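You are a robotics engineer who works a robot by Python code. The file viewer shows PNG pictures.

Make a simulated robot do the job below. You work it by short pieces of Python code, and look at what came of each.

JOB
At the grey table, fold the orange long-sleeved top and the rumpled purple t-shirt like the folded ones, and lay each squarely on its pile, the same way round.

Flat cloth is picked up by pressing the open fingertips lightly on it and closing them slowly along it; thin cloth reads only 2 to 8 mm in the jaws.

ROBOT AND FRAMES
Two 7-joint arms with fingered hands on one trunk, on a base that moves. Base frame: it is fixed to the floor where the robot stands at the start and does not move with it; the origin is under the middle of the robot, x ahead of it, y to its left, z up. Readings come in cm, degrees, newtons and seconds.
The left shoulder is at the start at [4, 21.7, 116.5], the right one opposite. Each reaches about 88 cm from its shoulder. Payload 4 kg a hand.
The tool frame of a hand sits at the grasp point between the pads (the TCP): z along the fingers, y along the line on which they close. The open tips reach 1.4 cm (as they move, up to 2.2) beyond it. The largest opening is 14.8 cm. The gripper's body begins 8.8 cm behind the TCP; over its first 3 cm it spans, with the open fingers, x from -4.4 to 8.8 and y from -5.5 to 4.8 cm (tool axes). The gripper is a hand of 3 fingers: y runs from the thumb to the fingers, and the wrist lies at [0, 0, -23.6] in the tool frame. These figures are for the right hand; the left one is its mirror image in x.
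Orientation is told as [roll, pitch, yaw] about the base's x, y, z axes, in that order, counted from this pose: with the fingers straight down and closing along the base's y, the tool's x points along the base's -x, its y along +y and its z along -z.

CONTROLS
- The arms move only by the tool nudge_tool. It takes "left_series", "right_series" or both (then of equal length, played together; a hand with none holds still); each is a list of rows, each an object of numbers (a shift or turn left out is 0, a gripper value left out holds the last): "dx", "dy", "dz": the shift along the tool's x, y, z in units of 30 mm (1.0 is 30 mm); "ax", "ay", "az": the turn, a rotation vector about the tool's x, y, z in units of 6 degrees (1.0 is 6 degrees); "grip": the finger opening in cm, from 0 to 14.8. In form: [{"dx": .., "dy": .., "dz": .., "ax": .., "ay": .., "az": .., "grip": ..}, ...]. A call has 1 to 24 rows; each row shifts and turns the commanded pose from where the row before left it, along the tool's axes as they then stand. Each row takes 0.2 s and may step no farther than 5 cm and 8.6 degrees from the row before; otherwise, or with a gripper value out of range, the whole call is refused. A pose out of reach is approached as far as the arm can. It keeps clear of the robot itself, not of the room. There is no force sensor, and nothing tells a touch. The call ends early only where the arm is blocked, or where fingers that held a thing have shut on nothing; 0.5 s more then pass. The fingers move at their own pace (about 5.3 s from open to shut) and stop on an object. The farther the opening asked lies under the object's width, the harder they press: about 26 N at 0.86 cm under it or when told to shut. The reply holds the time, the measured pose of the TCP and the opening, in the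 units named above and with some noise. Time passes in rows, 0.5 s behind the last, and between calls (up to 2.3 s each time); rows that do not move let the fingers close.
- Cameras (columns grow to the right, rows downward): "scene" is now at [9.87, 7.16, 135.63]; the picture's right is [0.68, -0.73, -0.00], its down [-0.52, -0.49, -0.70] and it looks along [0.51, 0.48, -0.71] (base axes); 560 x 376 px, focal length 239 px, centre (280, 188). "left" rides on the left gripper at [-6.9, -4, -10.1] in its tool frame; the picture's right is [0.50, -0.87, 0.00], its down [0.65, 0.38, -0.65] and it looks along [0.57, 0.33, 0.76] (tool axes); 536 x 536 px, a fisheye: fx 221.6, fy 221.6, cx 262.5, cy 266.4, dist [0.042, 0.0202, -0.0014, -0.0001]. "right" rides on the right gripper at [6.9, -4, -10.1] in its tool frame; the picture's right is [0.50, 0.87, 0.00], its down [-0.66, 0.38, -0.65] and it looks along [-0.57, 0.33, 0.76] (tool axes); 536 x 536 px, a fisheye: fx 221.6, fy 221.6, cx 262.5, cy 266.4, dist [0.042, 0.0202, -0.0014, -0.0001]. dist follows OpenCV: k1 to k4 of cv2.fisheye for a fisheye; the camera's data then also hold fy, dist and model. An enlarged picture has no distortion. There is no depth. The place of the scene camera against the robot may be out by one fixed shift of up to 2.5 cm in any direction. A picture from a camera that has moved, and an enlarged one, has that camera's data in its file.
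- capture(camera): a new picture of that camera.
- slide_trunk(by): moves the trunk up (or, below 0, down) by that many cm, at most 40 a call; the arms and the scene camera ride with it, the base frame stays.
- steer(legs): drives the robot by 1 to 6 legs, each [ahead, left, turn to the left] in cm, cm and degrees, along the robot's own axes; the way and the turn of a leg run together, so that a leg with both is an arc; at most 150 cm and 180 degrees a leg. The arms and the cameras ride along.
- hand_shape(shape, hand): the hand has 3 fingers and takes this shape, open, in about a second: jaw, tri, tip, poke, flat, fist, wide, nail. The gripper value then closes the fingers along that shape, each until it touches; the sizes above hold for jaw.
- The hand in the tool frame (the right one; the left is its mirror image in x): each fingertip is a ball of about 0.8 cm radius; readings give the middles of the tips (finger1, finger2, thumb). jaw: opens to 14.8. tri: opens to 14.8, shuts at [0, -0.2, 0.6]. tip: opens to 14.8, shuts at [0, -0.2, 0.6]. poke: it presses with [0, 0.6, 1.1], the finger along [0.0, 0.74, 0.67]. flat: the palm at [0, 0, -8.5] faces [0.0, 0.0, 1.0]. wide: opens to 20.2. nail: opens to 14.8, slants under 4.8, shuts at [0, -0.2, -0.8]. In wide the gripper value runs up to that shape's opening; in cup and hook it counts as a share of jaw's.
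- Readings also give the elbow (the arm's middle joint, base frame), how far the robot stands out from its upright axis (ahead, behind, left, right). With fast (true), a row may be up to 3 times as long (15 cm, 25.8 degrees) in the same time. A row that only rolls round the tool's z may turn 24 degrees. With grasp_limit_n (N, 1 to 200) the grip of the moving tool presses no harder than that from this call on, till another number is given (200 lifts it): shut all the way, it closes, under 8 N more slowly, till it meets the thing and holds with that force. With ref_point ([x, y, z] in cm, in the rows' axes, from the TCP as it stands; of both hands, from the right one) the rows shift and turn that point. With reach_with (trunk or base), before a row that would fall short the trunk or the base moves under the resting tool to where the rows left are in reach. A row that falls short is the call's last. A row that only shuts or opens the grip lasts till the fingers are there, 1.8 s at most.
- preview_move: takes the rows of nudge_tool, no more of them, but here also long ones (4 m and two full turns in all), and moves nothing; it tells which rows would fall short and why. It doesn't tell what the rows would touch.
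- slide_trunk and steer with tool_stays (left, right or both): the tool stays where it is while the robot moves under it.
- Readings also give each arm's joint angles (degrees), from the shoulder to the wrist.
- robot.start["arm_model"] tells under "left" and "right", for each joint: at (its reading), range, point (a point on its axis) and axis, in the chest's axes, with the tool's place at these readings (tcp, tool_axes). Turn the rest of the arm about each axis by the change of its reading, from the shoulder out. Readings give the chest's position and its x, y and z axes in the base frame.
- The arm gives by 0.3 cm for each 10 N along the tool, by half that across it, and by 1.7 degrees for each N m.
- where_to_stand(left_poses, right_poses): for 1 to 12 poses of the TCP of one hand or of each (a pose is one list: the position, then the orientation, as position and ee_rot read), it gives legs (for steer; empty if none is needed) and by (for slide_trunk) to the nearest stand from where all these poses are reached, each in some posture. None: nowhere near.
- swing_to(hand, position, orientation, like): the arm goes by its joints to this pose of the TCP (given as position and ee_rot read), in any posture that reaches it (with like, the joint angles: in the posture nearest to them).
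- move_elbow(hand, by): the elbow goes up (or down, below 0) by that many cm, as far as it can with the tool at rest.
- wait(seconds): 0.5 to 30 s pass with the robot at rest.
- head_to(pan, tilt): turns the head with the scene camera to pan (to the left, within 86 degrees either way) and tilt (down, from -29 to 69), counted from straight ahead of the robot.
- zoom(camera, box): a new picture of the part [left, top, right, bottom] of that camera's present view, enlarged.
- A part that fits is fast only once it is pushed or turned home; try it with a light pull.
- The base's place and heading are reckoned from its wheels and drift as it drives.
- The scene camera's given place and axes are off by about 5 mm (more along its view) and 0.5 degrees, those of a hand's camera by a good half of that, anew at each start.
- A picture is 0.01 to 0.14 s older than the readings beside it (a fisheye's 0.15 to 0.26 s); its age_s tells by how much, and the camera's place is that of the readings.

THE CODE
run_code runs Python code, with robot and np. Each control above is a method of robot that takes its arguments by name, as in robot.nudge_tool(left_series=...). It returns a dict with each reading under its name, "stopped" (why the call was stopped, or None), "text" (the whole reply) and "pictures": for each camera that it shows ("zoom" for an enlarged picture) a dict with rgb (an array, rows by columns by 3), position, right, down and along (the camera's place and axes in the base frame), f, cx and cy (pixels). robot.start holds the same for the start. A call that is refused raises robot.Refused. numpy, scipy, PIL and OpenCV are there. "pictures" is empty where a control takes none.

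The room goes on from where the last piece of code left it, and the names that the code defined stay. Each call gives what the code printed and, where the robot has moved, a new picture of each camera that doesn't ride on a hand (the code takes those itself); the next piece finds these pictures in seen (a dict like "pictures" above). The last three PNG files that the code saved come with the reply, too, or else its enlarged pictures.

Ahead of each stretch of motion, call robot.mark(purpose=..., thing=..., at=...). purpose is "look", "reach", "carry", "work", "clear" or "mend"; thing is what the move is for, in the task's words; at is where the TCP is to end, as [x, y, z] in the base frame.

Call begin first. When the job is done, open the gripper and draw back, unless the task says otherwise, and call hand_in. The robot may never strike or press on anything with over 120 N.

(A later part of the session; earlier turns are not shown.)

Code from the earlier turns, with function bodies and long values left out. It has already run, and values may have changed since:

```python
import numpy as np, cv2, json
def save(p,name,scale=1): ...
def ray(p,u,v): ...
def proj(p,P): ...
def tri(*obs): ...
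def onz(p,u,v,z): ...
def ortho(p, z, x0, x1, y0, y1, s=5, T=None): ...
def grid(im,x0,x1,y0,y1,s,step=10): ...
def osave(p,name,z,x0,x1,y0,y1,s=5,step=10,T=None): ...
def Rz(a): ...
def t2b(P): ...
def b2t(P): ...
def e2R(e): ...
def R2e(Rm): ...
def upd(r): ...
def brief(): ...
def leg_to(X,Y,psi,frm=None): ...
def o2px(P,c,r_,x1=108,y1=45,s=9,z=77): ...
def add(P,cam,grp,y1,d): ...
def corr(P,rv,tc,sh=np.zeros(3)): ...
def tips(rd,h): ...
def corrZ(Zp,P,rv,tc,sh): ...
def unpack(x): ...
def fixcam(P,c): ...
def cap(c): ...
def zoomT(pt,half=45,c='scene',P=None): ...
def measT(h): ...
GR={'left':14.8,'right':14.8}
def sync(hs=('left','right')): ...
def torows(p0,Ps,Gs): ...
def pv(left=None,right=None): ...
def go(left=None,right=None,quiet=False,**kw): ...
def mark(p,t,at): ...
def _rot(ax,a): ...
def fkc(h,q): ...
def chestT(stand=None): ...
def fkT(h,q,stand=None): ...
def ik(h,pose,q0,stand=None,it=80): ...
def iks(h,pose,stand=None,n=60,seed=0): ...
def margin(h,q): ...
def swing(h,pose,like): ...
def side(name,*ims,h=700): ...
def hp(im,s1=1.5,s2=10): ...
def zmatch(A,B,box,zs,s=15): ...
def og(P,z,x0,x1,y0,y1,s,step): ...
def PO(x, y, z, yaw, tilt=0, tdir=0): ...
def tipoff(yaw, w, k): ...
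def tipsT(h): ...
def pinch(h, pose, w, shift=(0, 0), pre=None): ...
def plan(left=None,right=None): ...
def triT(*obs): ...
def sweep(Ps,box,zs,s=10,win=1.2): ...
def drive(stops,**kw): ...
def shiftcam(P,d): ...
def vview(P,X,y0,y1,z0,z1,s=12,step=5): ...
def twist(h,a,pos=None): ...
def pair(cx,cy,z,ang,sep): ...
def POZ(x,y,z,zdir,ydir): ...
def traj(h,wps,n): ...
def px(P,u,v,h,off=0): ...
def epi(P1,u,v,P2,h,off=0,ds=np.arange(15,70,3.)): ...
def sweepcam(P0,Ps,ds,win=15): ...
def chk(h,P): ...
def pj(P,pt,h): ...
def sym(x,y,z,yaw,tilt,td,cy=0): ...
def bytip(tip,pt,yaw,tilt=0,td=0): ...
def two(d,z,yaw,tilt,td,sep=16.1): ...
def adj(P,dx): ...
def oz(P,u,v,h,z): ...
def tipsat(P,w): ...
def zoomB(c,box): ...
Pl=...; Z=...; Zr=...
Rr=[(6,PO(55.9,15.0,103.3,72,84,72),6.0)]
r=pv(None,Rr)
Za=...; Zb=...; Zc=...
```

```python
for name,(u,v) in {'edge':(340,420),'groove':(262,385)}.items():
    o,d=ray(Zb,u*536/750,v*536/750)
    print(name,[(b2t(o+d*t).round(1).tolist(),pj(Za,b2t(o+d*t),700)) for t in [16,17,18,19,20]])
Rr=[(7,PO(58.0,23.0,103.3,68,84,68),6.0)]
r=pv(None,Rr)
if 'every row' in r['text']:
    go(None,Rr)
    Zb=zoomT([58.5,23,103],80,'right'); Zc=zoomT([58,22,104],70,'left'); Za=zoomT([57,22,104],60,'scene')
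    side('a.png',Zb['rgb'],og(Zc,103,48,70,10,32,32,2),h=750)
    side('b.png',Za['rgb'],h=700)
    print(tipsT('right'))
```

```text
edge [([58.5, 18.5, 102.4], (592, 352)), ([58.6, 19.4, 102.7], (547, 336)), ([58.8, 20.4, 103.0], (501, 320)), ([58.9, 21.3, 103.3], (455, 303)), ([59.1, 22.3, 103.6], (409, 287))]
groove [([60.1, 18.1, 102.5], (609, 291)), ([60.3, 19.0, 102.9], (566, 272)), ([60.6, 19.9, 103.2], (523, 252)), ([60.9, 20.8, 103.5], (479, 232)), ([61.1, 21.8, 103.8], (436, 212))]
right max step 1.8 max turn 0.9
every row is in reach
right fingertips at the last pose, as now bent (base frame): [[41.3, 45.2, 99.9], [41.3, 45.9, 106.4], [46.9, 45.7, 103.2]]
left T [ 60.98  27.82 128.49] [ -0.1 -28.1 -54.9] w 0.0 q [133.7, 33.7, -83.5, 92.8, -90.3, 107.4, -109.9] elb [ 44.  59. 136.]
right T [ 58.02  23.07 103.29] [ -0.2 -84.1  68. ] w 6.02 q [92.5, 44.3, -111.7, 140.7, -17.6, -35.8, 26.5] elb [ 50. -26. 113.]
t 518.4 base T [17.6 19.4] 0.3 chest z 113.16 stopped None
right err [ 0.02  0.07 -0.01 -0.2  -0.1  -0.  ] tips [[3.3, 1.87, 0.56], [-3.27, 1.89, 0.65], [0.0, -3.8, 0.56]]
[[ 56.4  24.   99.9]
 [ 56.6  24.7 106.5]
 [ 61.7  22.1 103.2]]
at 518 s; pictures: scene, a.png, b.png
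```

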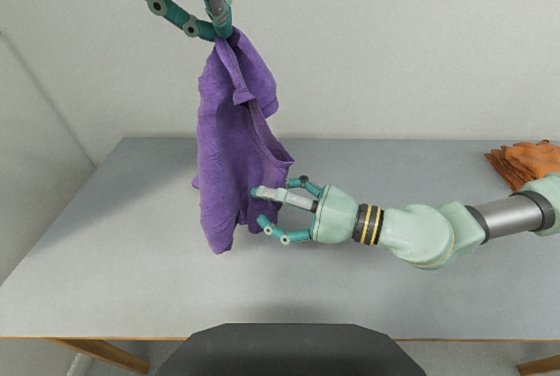

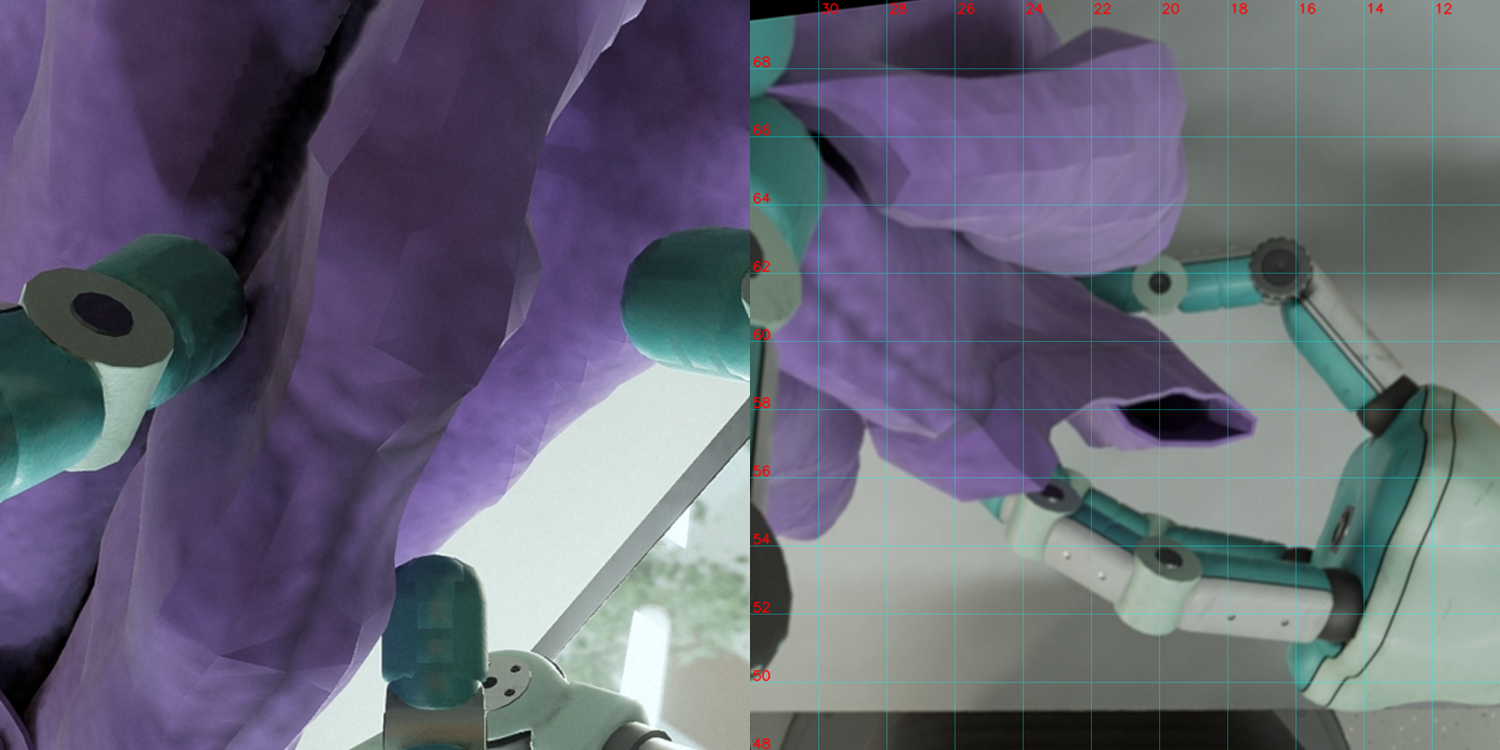

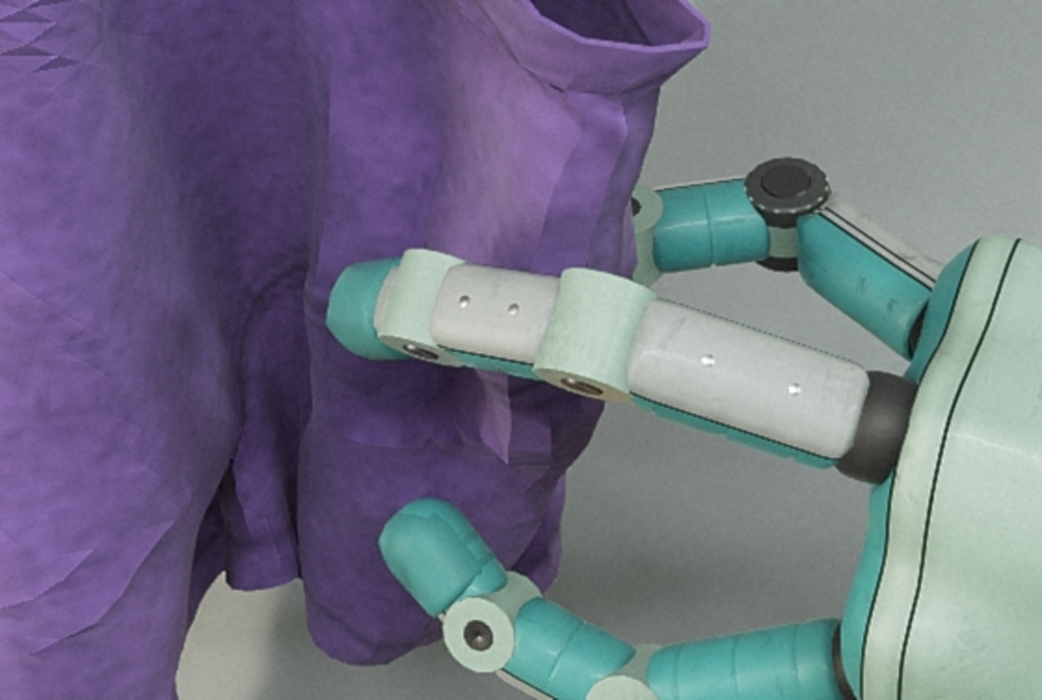

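```python
P1=PO(58.0,23.0,103.3,68,84,68); P2=PO(59.0,22.9,103.3,68,84,68)
go(None,[(1,P1,0),(11,P2,0),(13,P2,0)],quiet=True); GR['right']=0
Zb=zoomT([59,23,103],70,'right')
mark('work','purple t-shirt, spread by the shoulders',[72,32,124])
L=[(8,PO(63,29,127,-30,30,-55)),(16,PO(67,30.5,125,5,36,-50)),(24,PO(72,31.8,123,40,42,-45))]
Rr=[(8,PO(62,15,107.5,85,72,68)),(16,PO(67,9.5,115,110,56,58)),(24,PO(72,7.3,123,140,42,45))]
r=pv(L,Rr)
if 'every row' in r['text']:
    go(L,Rr)
    robot.wait(seconds=0.5)
    Ps=cap('scene'); Pl=cap('left'); Pr=cap('right')
    Z=zoomT([72,19.5,105],130,'scene')
    side('a.png',Pl['rgb'],Pr['rgb'],Zb['rgb'],h=600)
    side('b.png',Z['rgb'],h=800)
```

```text
left max step 0.9 max turn 5.7
right max step 1.6 max turn 6.3
every row is in reach
left fingertips at the last pose, as now bent (base frame): [[52.5, 59.4, 122.0], [52.0, 57.8, 121.9], [53.1, 58.3, 122.7]]
right fingertips at the last pose, as now bent (base frame): [[63.0, 36.4, 122.1], [62.1, 36.7, 122.1], [62.8, 37.6, 123.0]]
left T [ 71.99  31.68 122.96] [-42.   -3.5  41.5] w 0.0 q [120.1, 42.0, -82.1, 96.7, -100.1, 87.1, -14.2] elb [ 46.  64. 128.]
right T [ 71.99   7.37 122.94] [-42.1   3.2 138.8] w 0.0 q [146.4, 37.9, -123.7, 97.0, -65.4, 58.2, -18.1] elb [ 40. -23. 138.]
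t 529.5 base T [17.6 19.4] 0.3 chest z 113.16 stopped None
left err [-0.01 -0.12 -0.04 -0.11 -0.16  0.22] tips [[-0.56, 0.73, 0.61], [1.0, 0.71, 0.71], [-0.01, -0.35, 0.63]]
right err [-0.01  0.07 -0.06 -0.21 -0.14  0.08] tips [[0.55, 0.52, 0.62], [-0.61, 0.49, 0.73], [-0.02, -0.92, 0.8]]
at 530 s; pictures: scene, a.png, b.png
```

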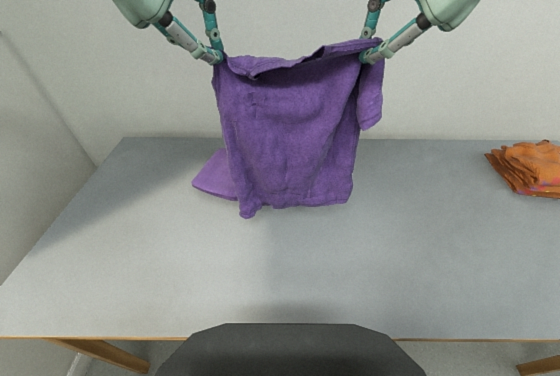

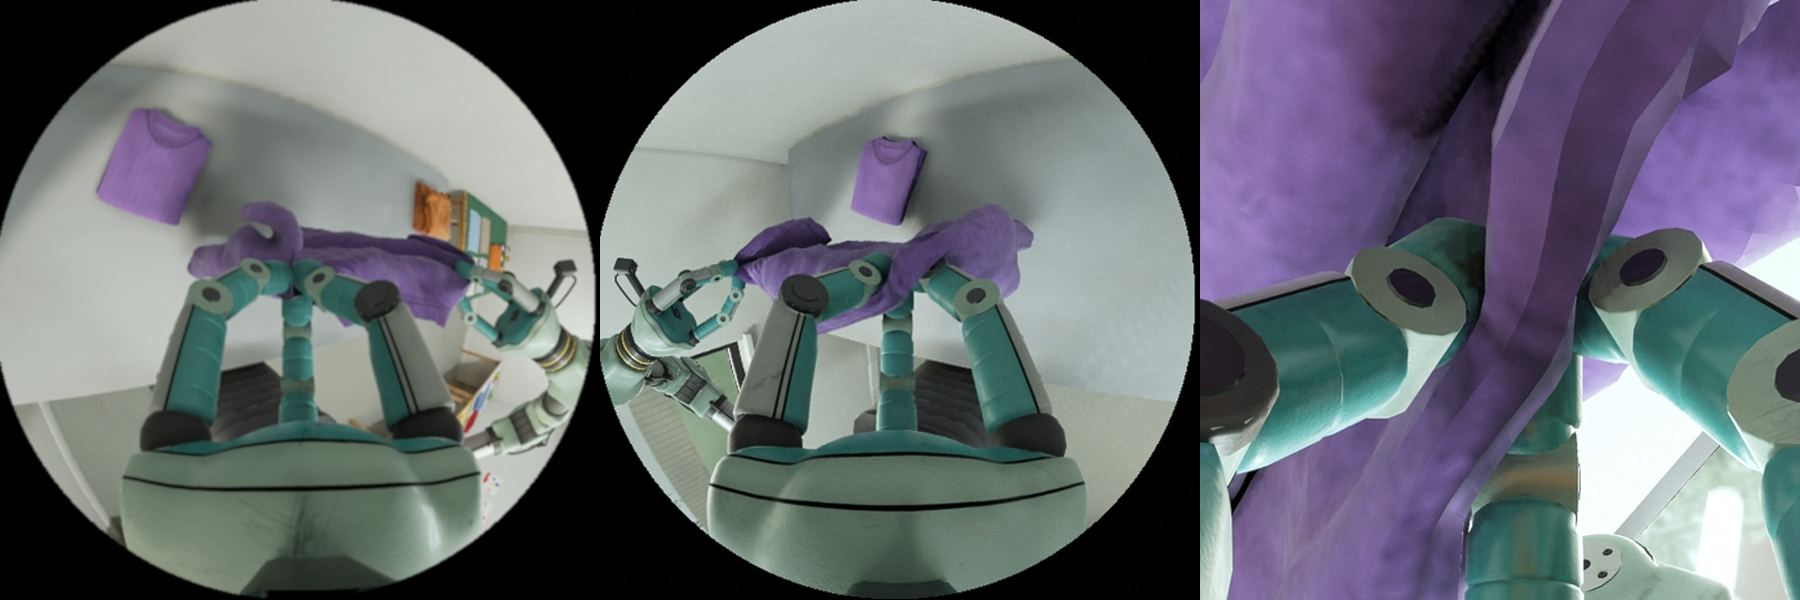

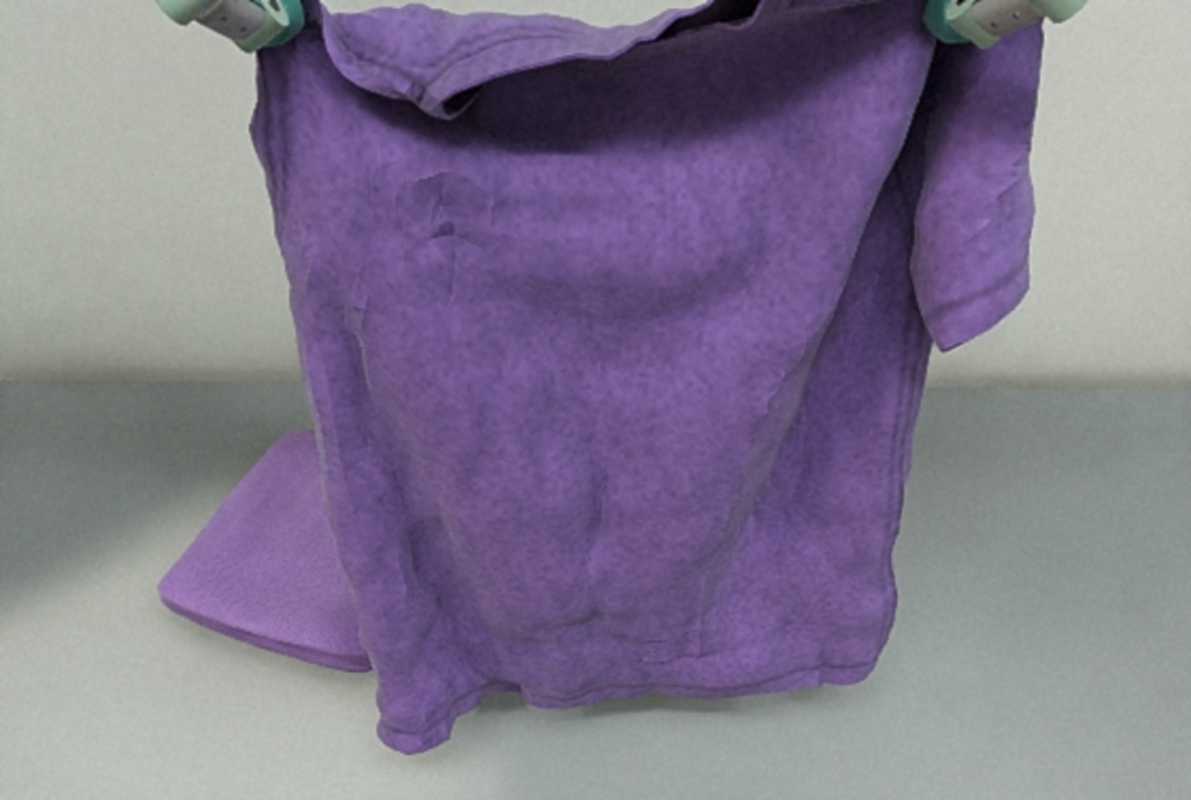

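```python
def onX(P,u,v,h,X):
    k=np.asarray(P['rgb']).shape[0]/h; o,d=ray(P,u*k,v*k); o2=b2t(o); d2=b2t(o+d)-o2; return (o2+d2*(X-o2[0])/d2[0]).round(1)
for n,(u,v) in {'hem mid':(680,698),'hem R':(870,680),'hem L':(410,752),'sleeve R':(942,350)}.items(): print(n,[onX(Z,u,v,800,X) for X in (70,72,74)])
mark('carry','purple t-shirt, to the middle of the table',[72,5,123])
drive([(17.8,-8,0)])
Ps=cap('scene'); Pl=cap('left'); Pr=cap('right')
Zl=zoomT([73,2,105],100,'left'); Zr=zoomT([73,-18,105],100,'right')
side('a.png',Zl['rgb'],Zr['rgb'],h=800)
side('b.png',og(Ps,78.2,36,120,-70,60,7,10),h=588)
```

```text
hem mid [array([70. , 14.3, 86.5]), array([72. , 13.9, 84.1]), array([74. , 13.6, 81.8])]
hem R [array([70. ,  3.9, 88.2]), array([72. ,  3. , 85.9]), array([74. ,  2.1, 83.6])]
hem L [array([70. , 30.1, 81.2]), array([72. , 30.5, 78.6]), array([74., 31., 76.])]
sleeve R [array([ 70. ,   5.2, 109.2]), array([ 72. ,   4.4, 108. ]), array([ 74. ,   3.6, 106.7])]
left T [ 72.08   3.69 122.98] [-41.9  -3.5  41. ] w 0.0 q [120.1, 41.8, -82.2, 96.5, -100.0, 87.2, -14.4] elb [ 46.  36. 128.]
right T [ 71.89 -20.58 122.95] [-42.    3.2 138.3] w 0.0 q [146.4, 37.8, -123.7, 96.9, -65.4, 58.4, -18.1] elb [ 39. -50. 138.]
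t 533.3 base T [17.1 -8.2] 0.0 chest z 113.16 stopped None
at 534 s; pictures: scene, a.png, b.png
```

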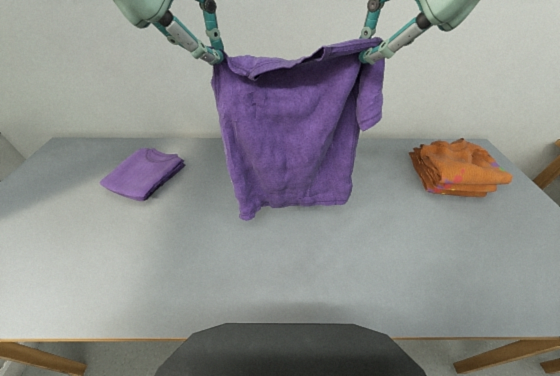

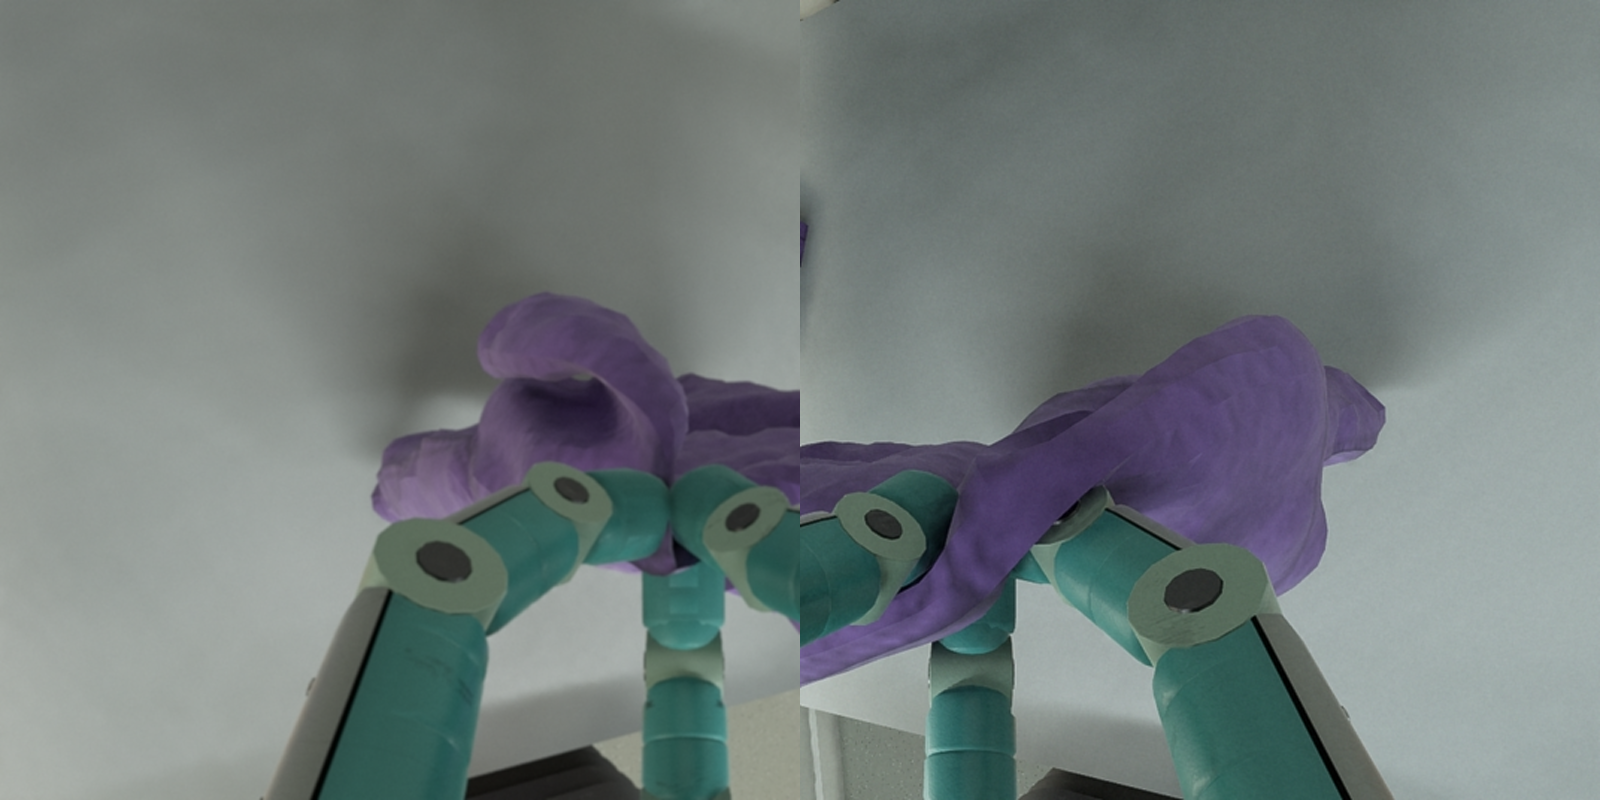

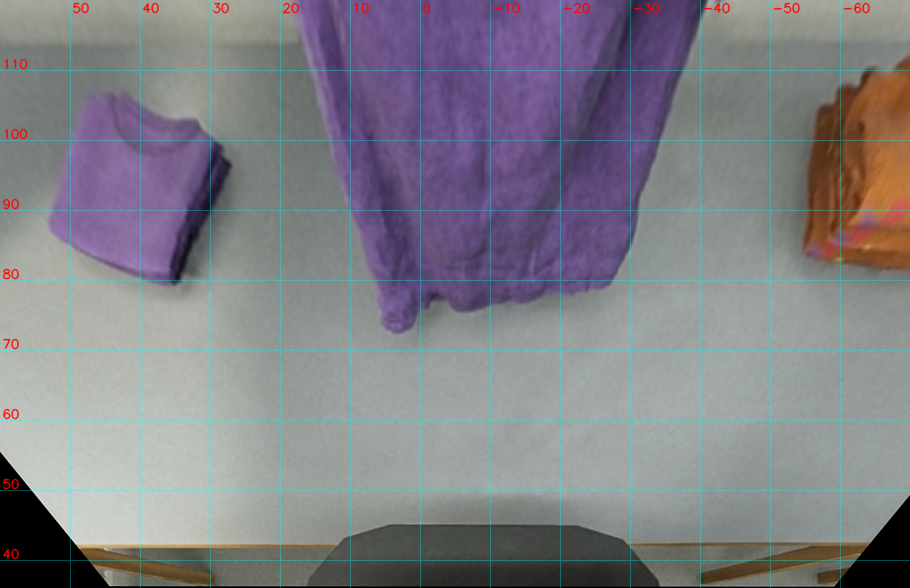

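```python
mark('work','purple t-shirt, lay flat back up',[49,4,81])
cy=-8.4
L=[(12,sym(89,12.15,121,85,50,-35,cy)[0])]; Rr=[(12,sym(89,12.15,121,62,50,-35,cy)[1])]
r=pv(L,Rr)
if 'every row' in r['text']:
    go(L,Rr)
    robot.wait(seconds=0.5)
    Z=zoomT([89,cy,101],100,'scene')
    Zl=zoomT([89,3,105],100,'left'); Zr=zoomT([89,-20,105],100,'right')
    side('a.png',Zl['rgb'],Zr['rgb'],h=800)
    side('b.png',Z['rgb'],h=800)
```

```text
left max step 2.1 max turn 5.5
right max step 2.1 max turn 2.6
every row is in reach
left fingertips at the last pose, as now bent (base frame): [[79.4, 40.3, 119.9], [79.7, 38.9, 120.5], [80.3, 40.2, 120.9]]
right fingertips at the last pose, as now bent (base frame): [[90.0, 18.0, 120.2], [89.2, 18.6, 120.2], [90.2, 19.0, 121.3]]
left T [ 89.05   3.63 121.06] [-45.9  22.5  75.3] w 0.0 q [109.7, 28.9, -80.7, 66.8, -107.4, 75.3, 15.3] elb [ 53.  29. 125.]
right T [ 88.93 -20.73 120.96] [-50.   -5.  120.5] w 0.0 q [128.6, 26.3, -121.6, 67.5, -64.7, 49.7, -10.1] elb [ 49. -44. 133.]
t 537.7 base T [17.1 -8.2] 0.0 chest z 113.16 stopped None
left err [ 0.05 -0.12  0.06  0.   -0.02 -0.06] tips [[-0.56, 0.73, 0.61], [1.0, 0.71, 0.71], [-0.01, -0.35, 0.63]]
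right err [-0.07 -0.18 -0.04 -0.21  0.36  0.01] tips [[0.55, 0.52, 0.62], [-0.61, 0.49, 0.73], [-0.02, -0.92, 0.8]]
at 539 s; pictures: scene, a.png, b.png
```

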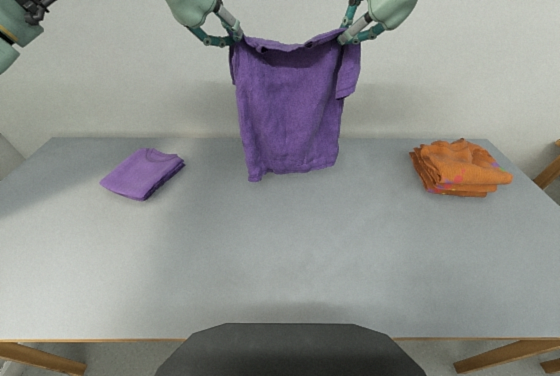

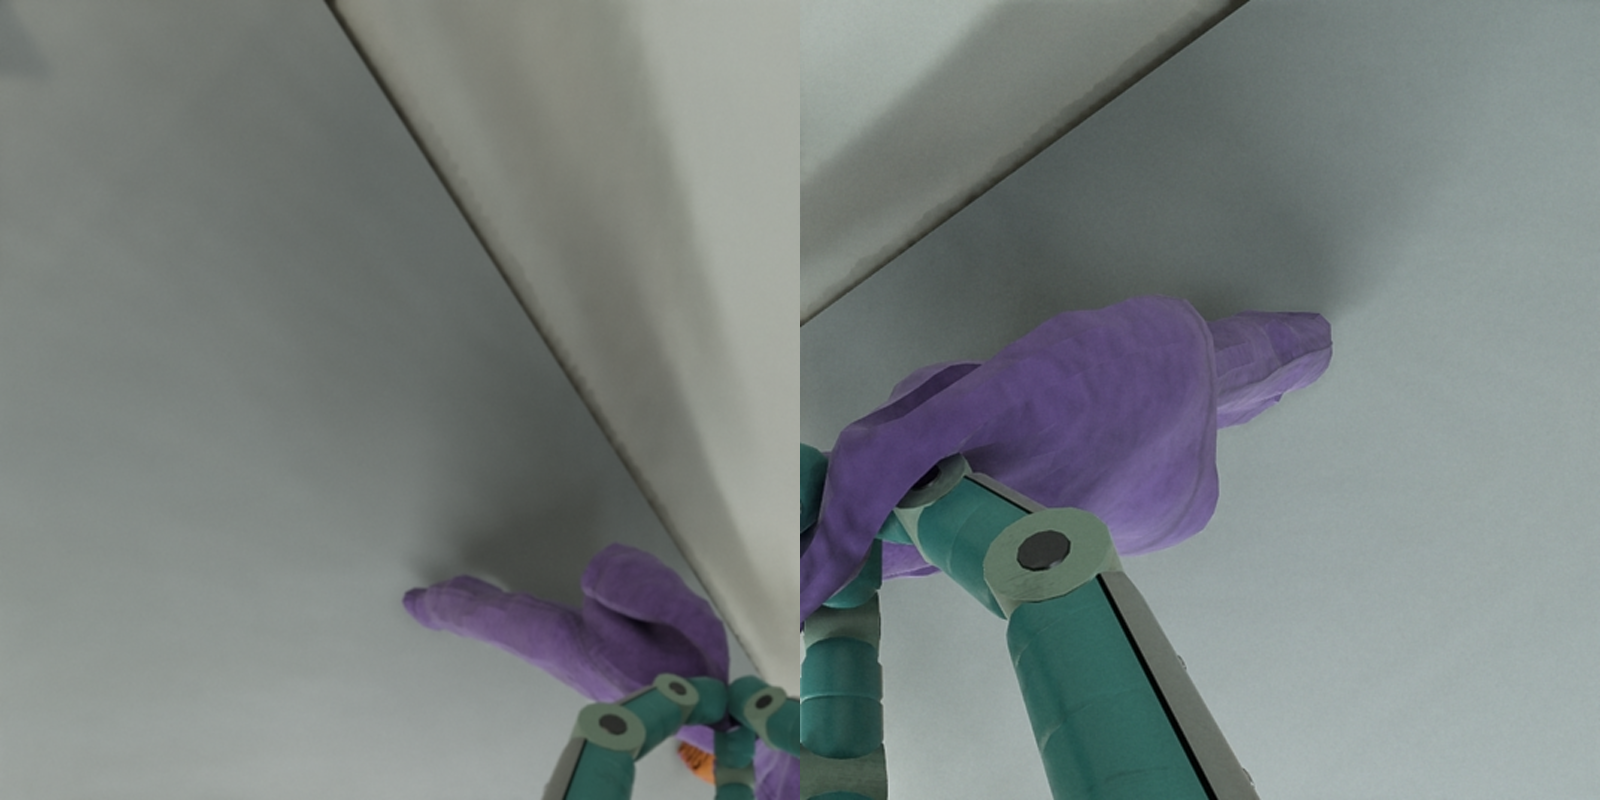

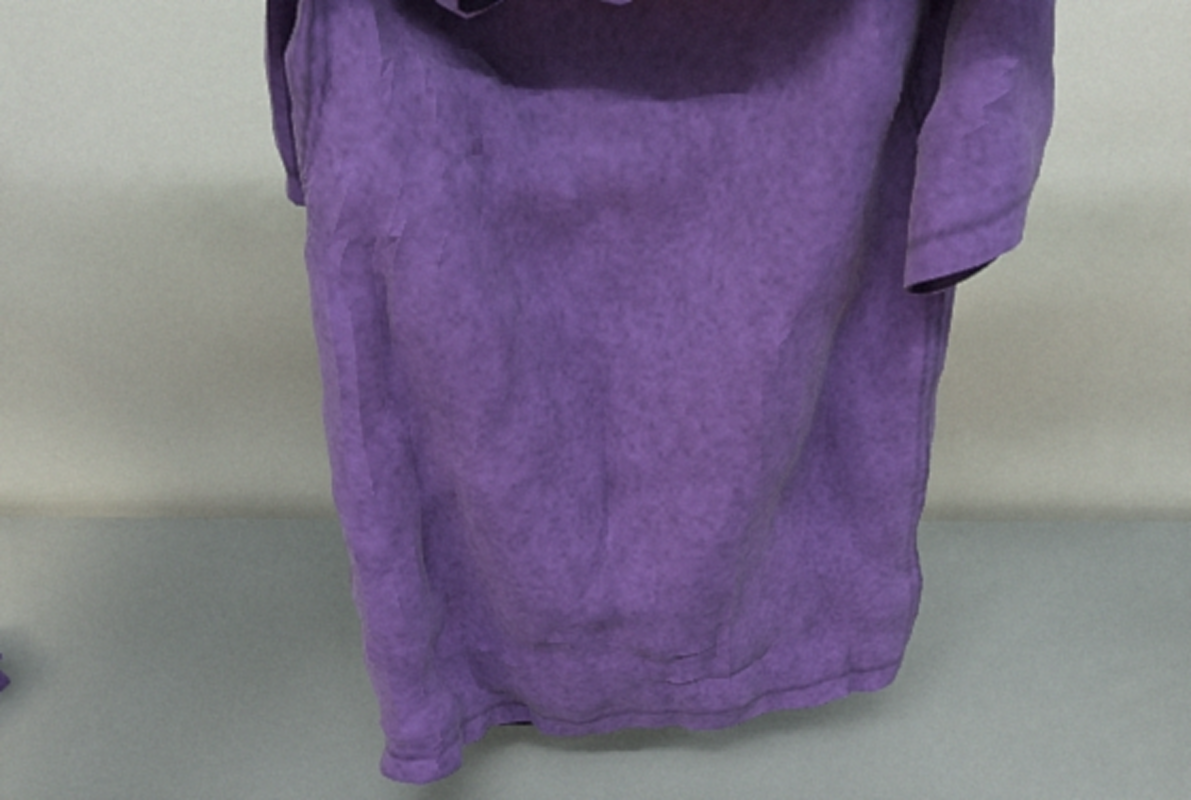

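```python
W=[(3,(90,119,85,62,50,-35,-7.6)),(7,(88,114,82,62,50,-36,-9.6)),(16,(75,103,80,66,40,-48,-10.2)),(26,(60,89.5,78,70,28,-68,-9.6)),(32,(51,82.5,76,75,20,-85,-9.0)),(36,(47,80.6,75,75,18,-90,-8.8))]
L=[(n,sym(x,12.2,z,yl,t,td,c)[0]) for n,(x,z,yl,yr,t,td,c) in W]; Rr=[(n,sym(x,12.2,z,yr,t,td,c)[1]) for n,(x,z,yl,yr,t,td,c) in W]
r=pv(L,Rr)
if 'every row' in r['text']:
    go(L,Rr)
    Ps=cap('scene'); Pl=cap('left'); Pr=cap('right')
    side('a.png',Pl['rgb'],Pr['rgb'],h=800)
    Z=zoomT([64,-8,78.6],130,'scene')
    side('b.png',og(Z,78.6,42,94,-38,22,17,5),h=884)
```

```text
left max step 2.1 max turn 2.0
right max step 2.1 max turn 2.5
every row is in reach
left fingertips at the last pose, as now bent (base frame): [[40.6, 22.7, 79.8], [41.0, 21.2, 80.2], [41.9, 22.4, 80.0]]
right fingertips at the last pose, as now bent (base frame): [[51.4, -0.2, 79.7], [50.8, 0.5, 80.0], [52.2, 1.0, 80.0]]
left T [46.96  3.25 80.68] [-4.8 17.4 74.3] w 0.0 q [77.3, 47.3, -100.8, 143.3, -136.8, 79.6, 61.0] elb [ 48.  38. 107.]
right T [ 47.04 -21.16  80.63] [ -4.7 -17.4 105.6] w 0.0 q [97.4, 44.4, -126.5, 143.1, -133.3, 58.2, 73.6] elb [ 49. -54. 115.]
t 548.0 base T [17.1 -8.2] 0.0 chest z 113.12 stopped None
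left err [-0.04 -0.15  0.08  0.01  0.03  0.03] tips [[-0.56, 0.73, 0.61], [1.03, 0.6, 0.62], [-0.01, -0.35, 0.63]]
right err [ 0.04 -0.16  0.03  0.11 -0.03 -0.13] tips [[0.55, 0.52, 0.62], [-0.57, 0.37, 0.7], [-0.02, -0.92, 0.8]]
at 548 s; pictures: scene, a.png, b.png
```

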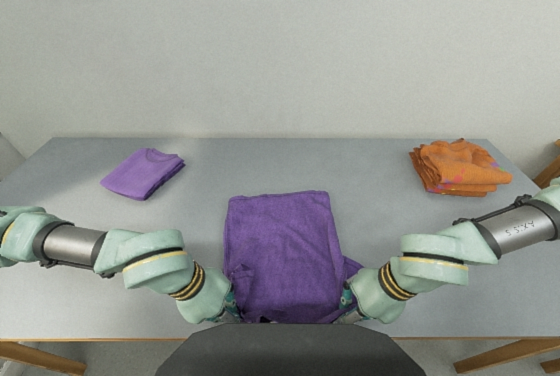

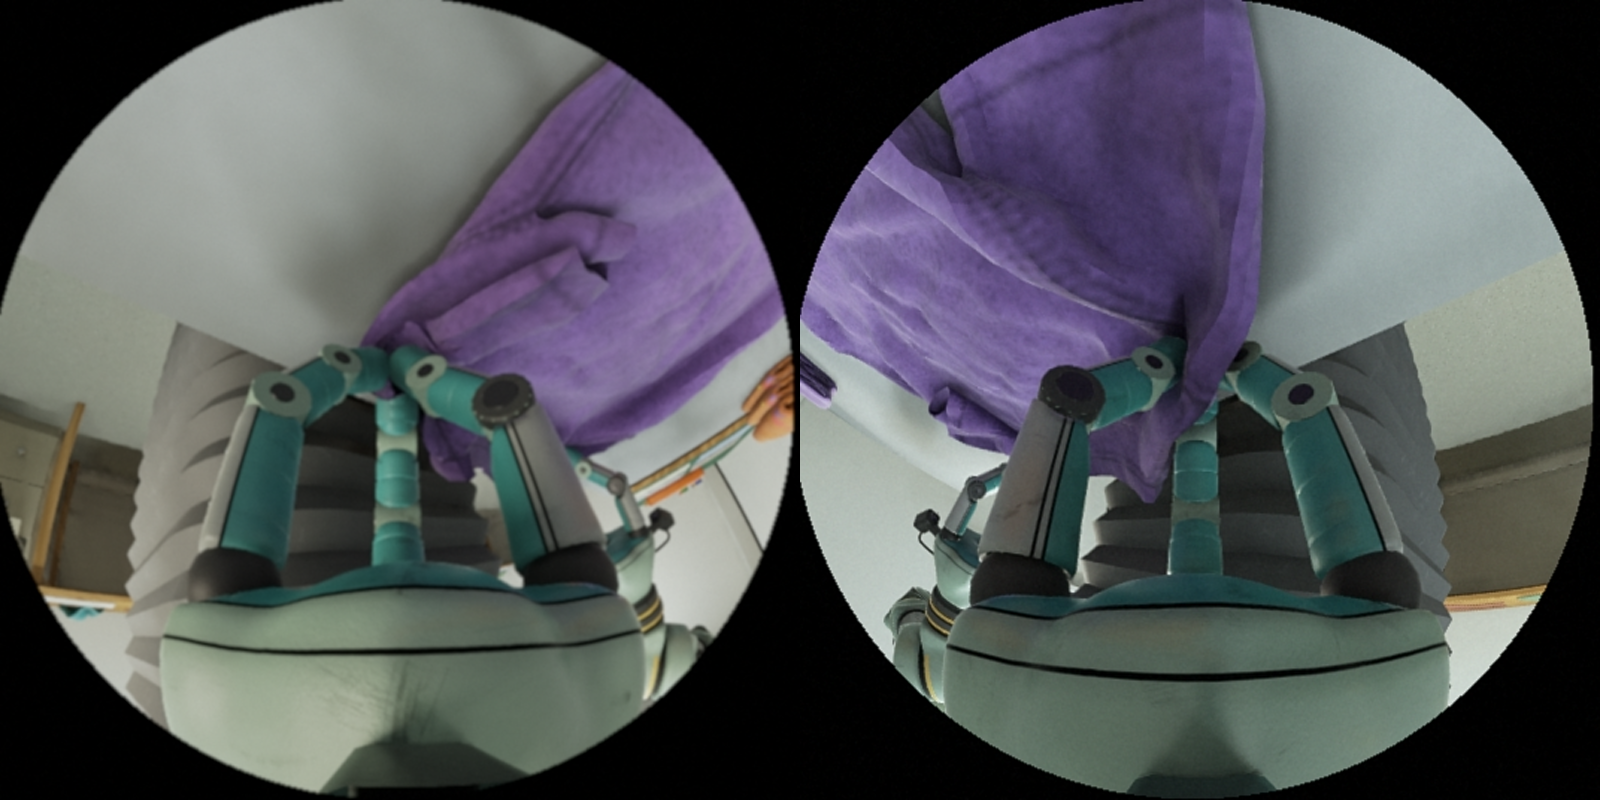

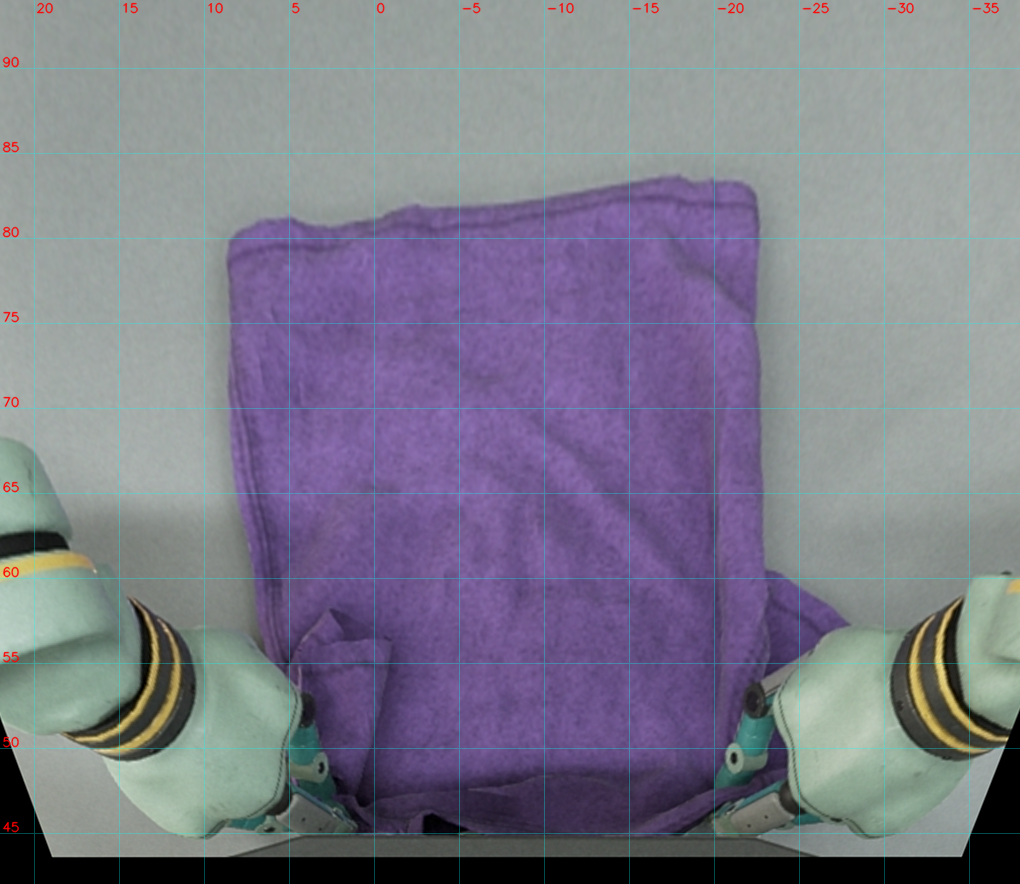

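```python
Zl=zoomT([46,-6,79],90,'left'); Zr=zoomT([46,-11,79],90,'right'); Z2=zoomT([49,-8,79],75,'scene')
side('a.png',Zl['rgb'],Zr['rgb'],h=850)
side('b.png',Z2['rgb'],h=800)
```

```text
at 548 s; pictures: a.png, b.png
```

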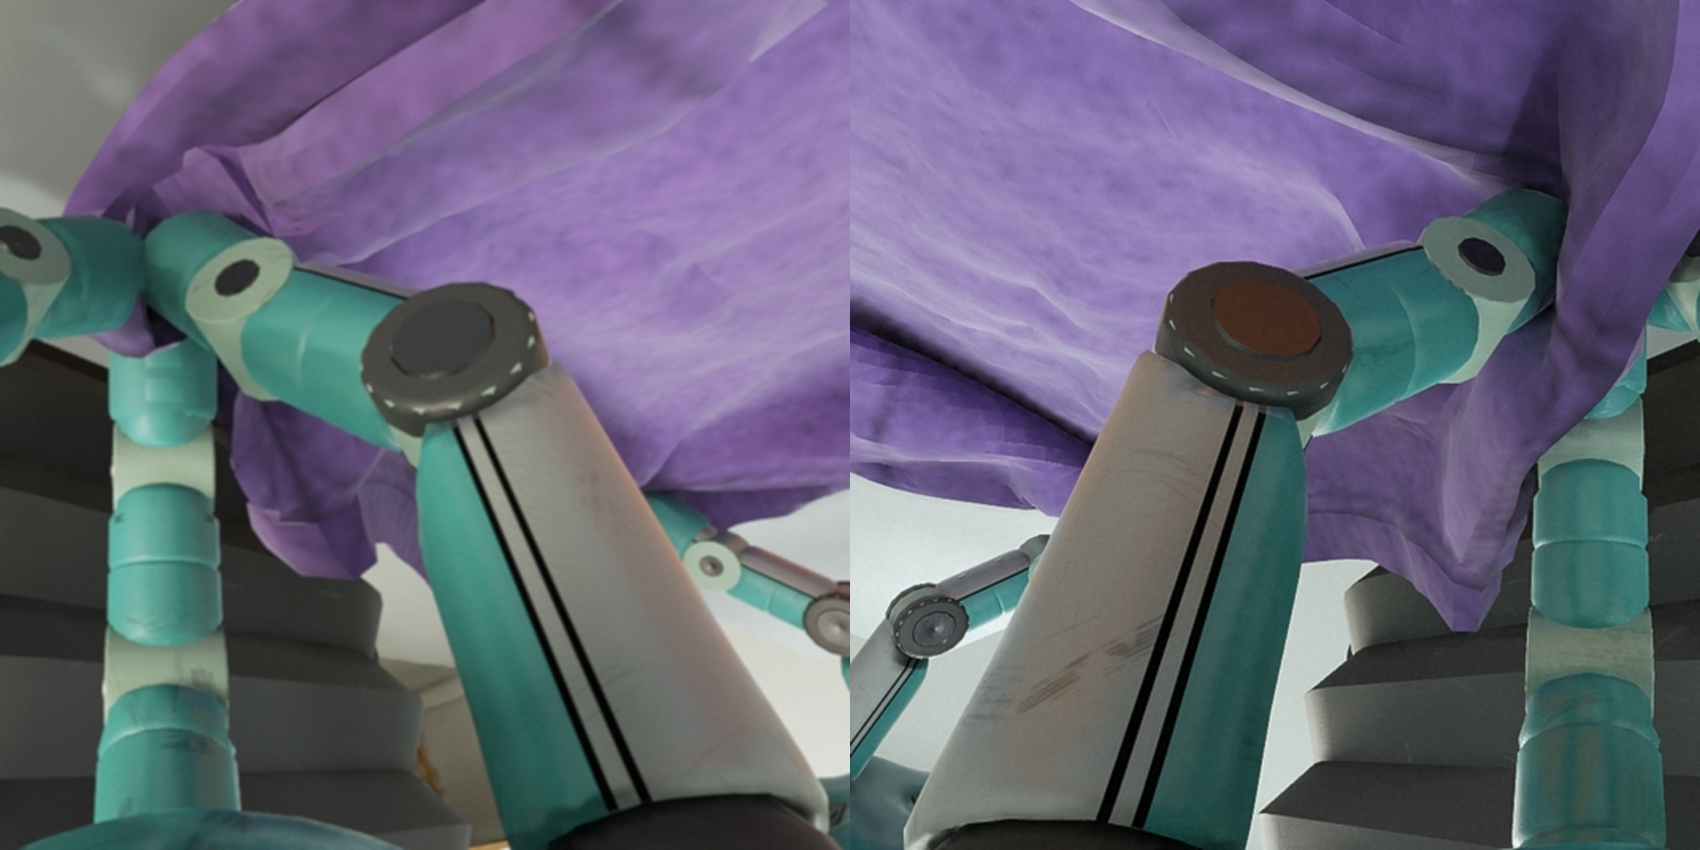

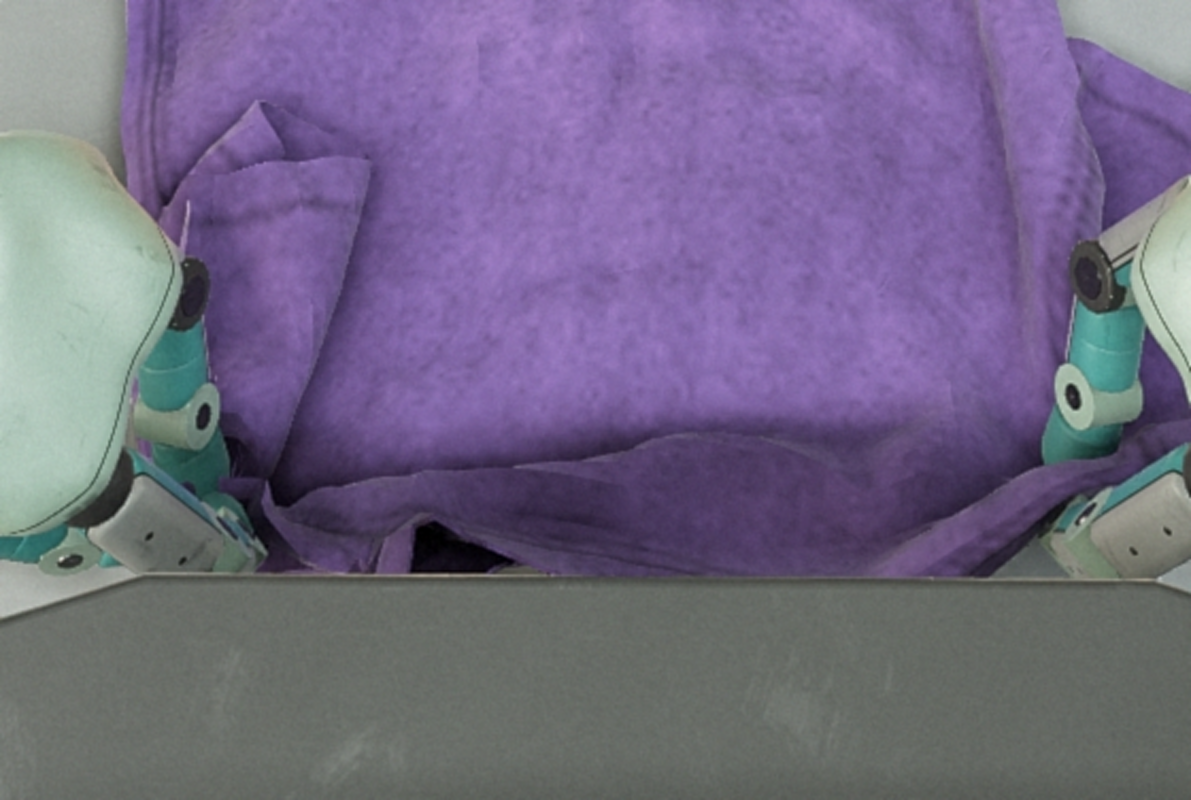

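```python
mark('clear','purple t-shirt shoulders',[50,6,89])
L=[(1,PO(47,3.4,80.6,75,18,-90),3.4),(7,PO(46.6,3.8,81.2,75,20,-90),3.4),(12,PO(48,6,87,80,22,-90),3.6)]
Rr=[(1,PO(47,-21,80.6,105,18,90),3.4),(7,PO(46.6,-21.4,81.2,105,20,90),3.4),(12,PO(48,-23.6,87,100,22,90),3.6)]
r=pv(L,Rr)
if 'every row' in r['text']:
    go(L,Rr,quiet=True)
    Zl0=zoomT([46,-6,79],100,'left'); Zr0=zoomT([46,-11,79],100,'right')
    mark('reach','purple t-shirt sleeves',[55,6,90])
    L=[(12,PO(55,7,91,170,4,-90),4.0)]
    Rr=[(12,PO(55,-26,91,10,4,90),4.0)]
    r=pv(L,Rr)
    if 'every row' in r['text']: go(L,Rr)
    Pl=cap('left'); Pr=cap('right'); Z=zoomT([62,-8,78.6],130,'scene')
    side('a.png',og(Zl0,78.8,36,60,-18,12,26,2),og(Zr0,78.8,36,60,-30,0,26,2),h=624)
    side('b.png',og(Z,78.6,42,90,-38,22,17,5),h=816)
    side('c.png',og(Pl,78.8,36,66,-14,14,26,2),og(Pr,78.8,36,66,-34,-6,26,2),h=780)
```

```text
left max step 1.8 max turn 1.6
right max step 1.8 max turn 1.6
every row is in reach
left fingertips at the last pose, as now bent (base frame): [[40.5, 25.4, 86.2], [41.0, 24.0, 86.8], [41.8, 25.1, 86.4]]
right fingertips at the last pose, as now bent (base frame): [[53.3, -2.1, 86.1], [52.9, -1.3, 86.5], [54.2, -0.9, 86.4]]
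left max step 0.7 max turn 8.0
right max step 0.7 max turn 8.0
every row is in reach
left fingertips at the last pose, as now bent (base frame): [[45.5, 27.2, 90.5], [49.7, 28.3, 90.5], [46.6, 31.5, 90.2]]
right fingertips at the last pose, as now bent (base frame): [[58.4, -1.1, 90.4], [62.1, 1.4, 90.5], [62.4, -3.1, 90.2]]
left T [54.99  6.84 91.01] [  4.1   0.8 170. ] w 3.98 q [89.1, 42.9, -85.7, 130.1, -122.8, 108.3, 132.6] elb [ 50.  36. 113.]
right T [ 55.06 -26.09  90.95] [ 3.8 -0.6  9.7] w 3.79 q [110.5, 45.0, -113.3, 130.3, -107.9, 83.7, 137.4] elb [ 48. -54. 122.]
t 556.2 base T [17.1 -8.2] 0.0 chest z 113.18 stopped None
left err [-0.01 -0.16  0.01  0.16  0.11 -0.02] tips [[-2.43, 1.44, 0.65], [2.33, 1.4, 0.54], [-0.01, -2.81, 0.55]]
right err [ 0.06 -0.09 -0.05 -0.14  0.09 -0.28] tips [[2.37, 1.28, 0.61], [-2.37, 1.35, 0.57], [0.05, -2.83, 0.58]]
at 556 s; pictures: scene, a.png, b.png, c.png
```

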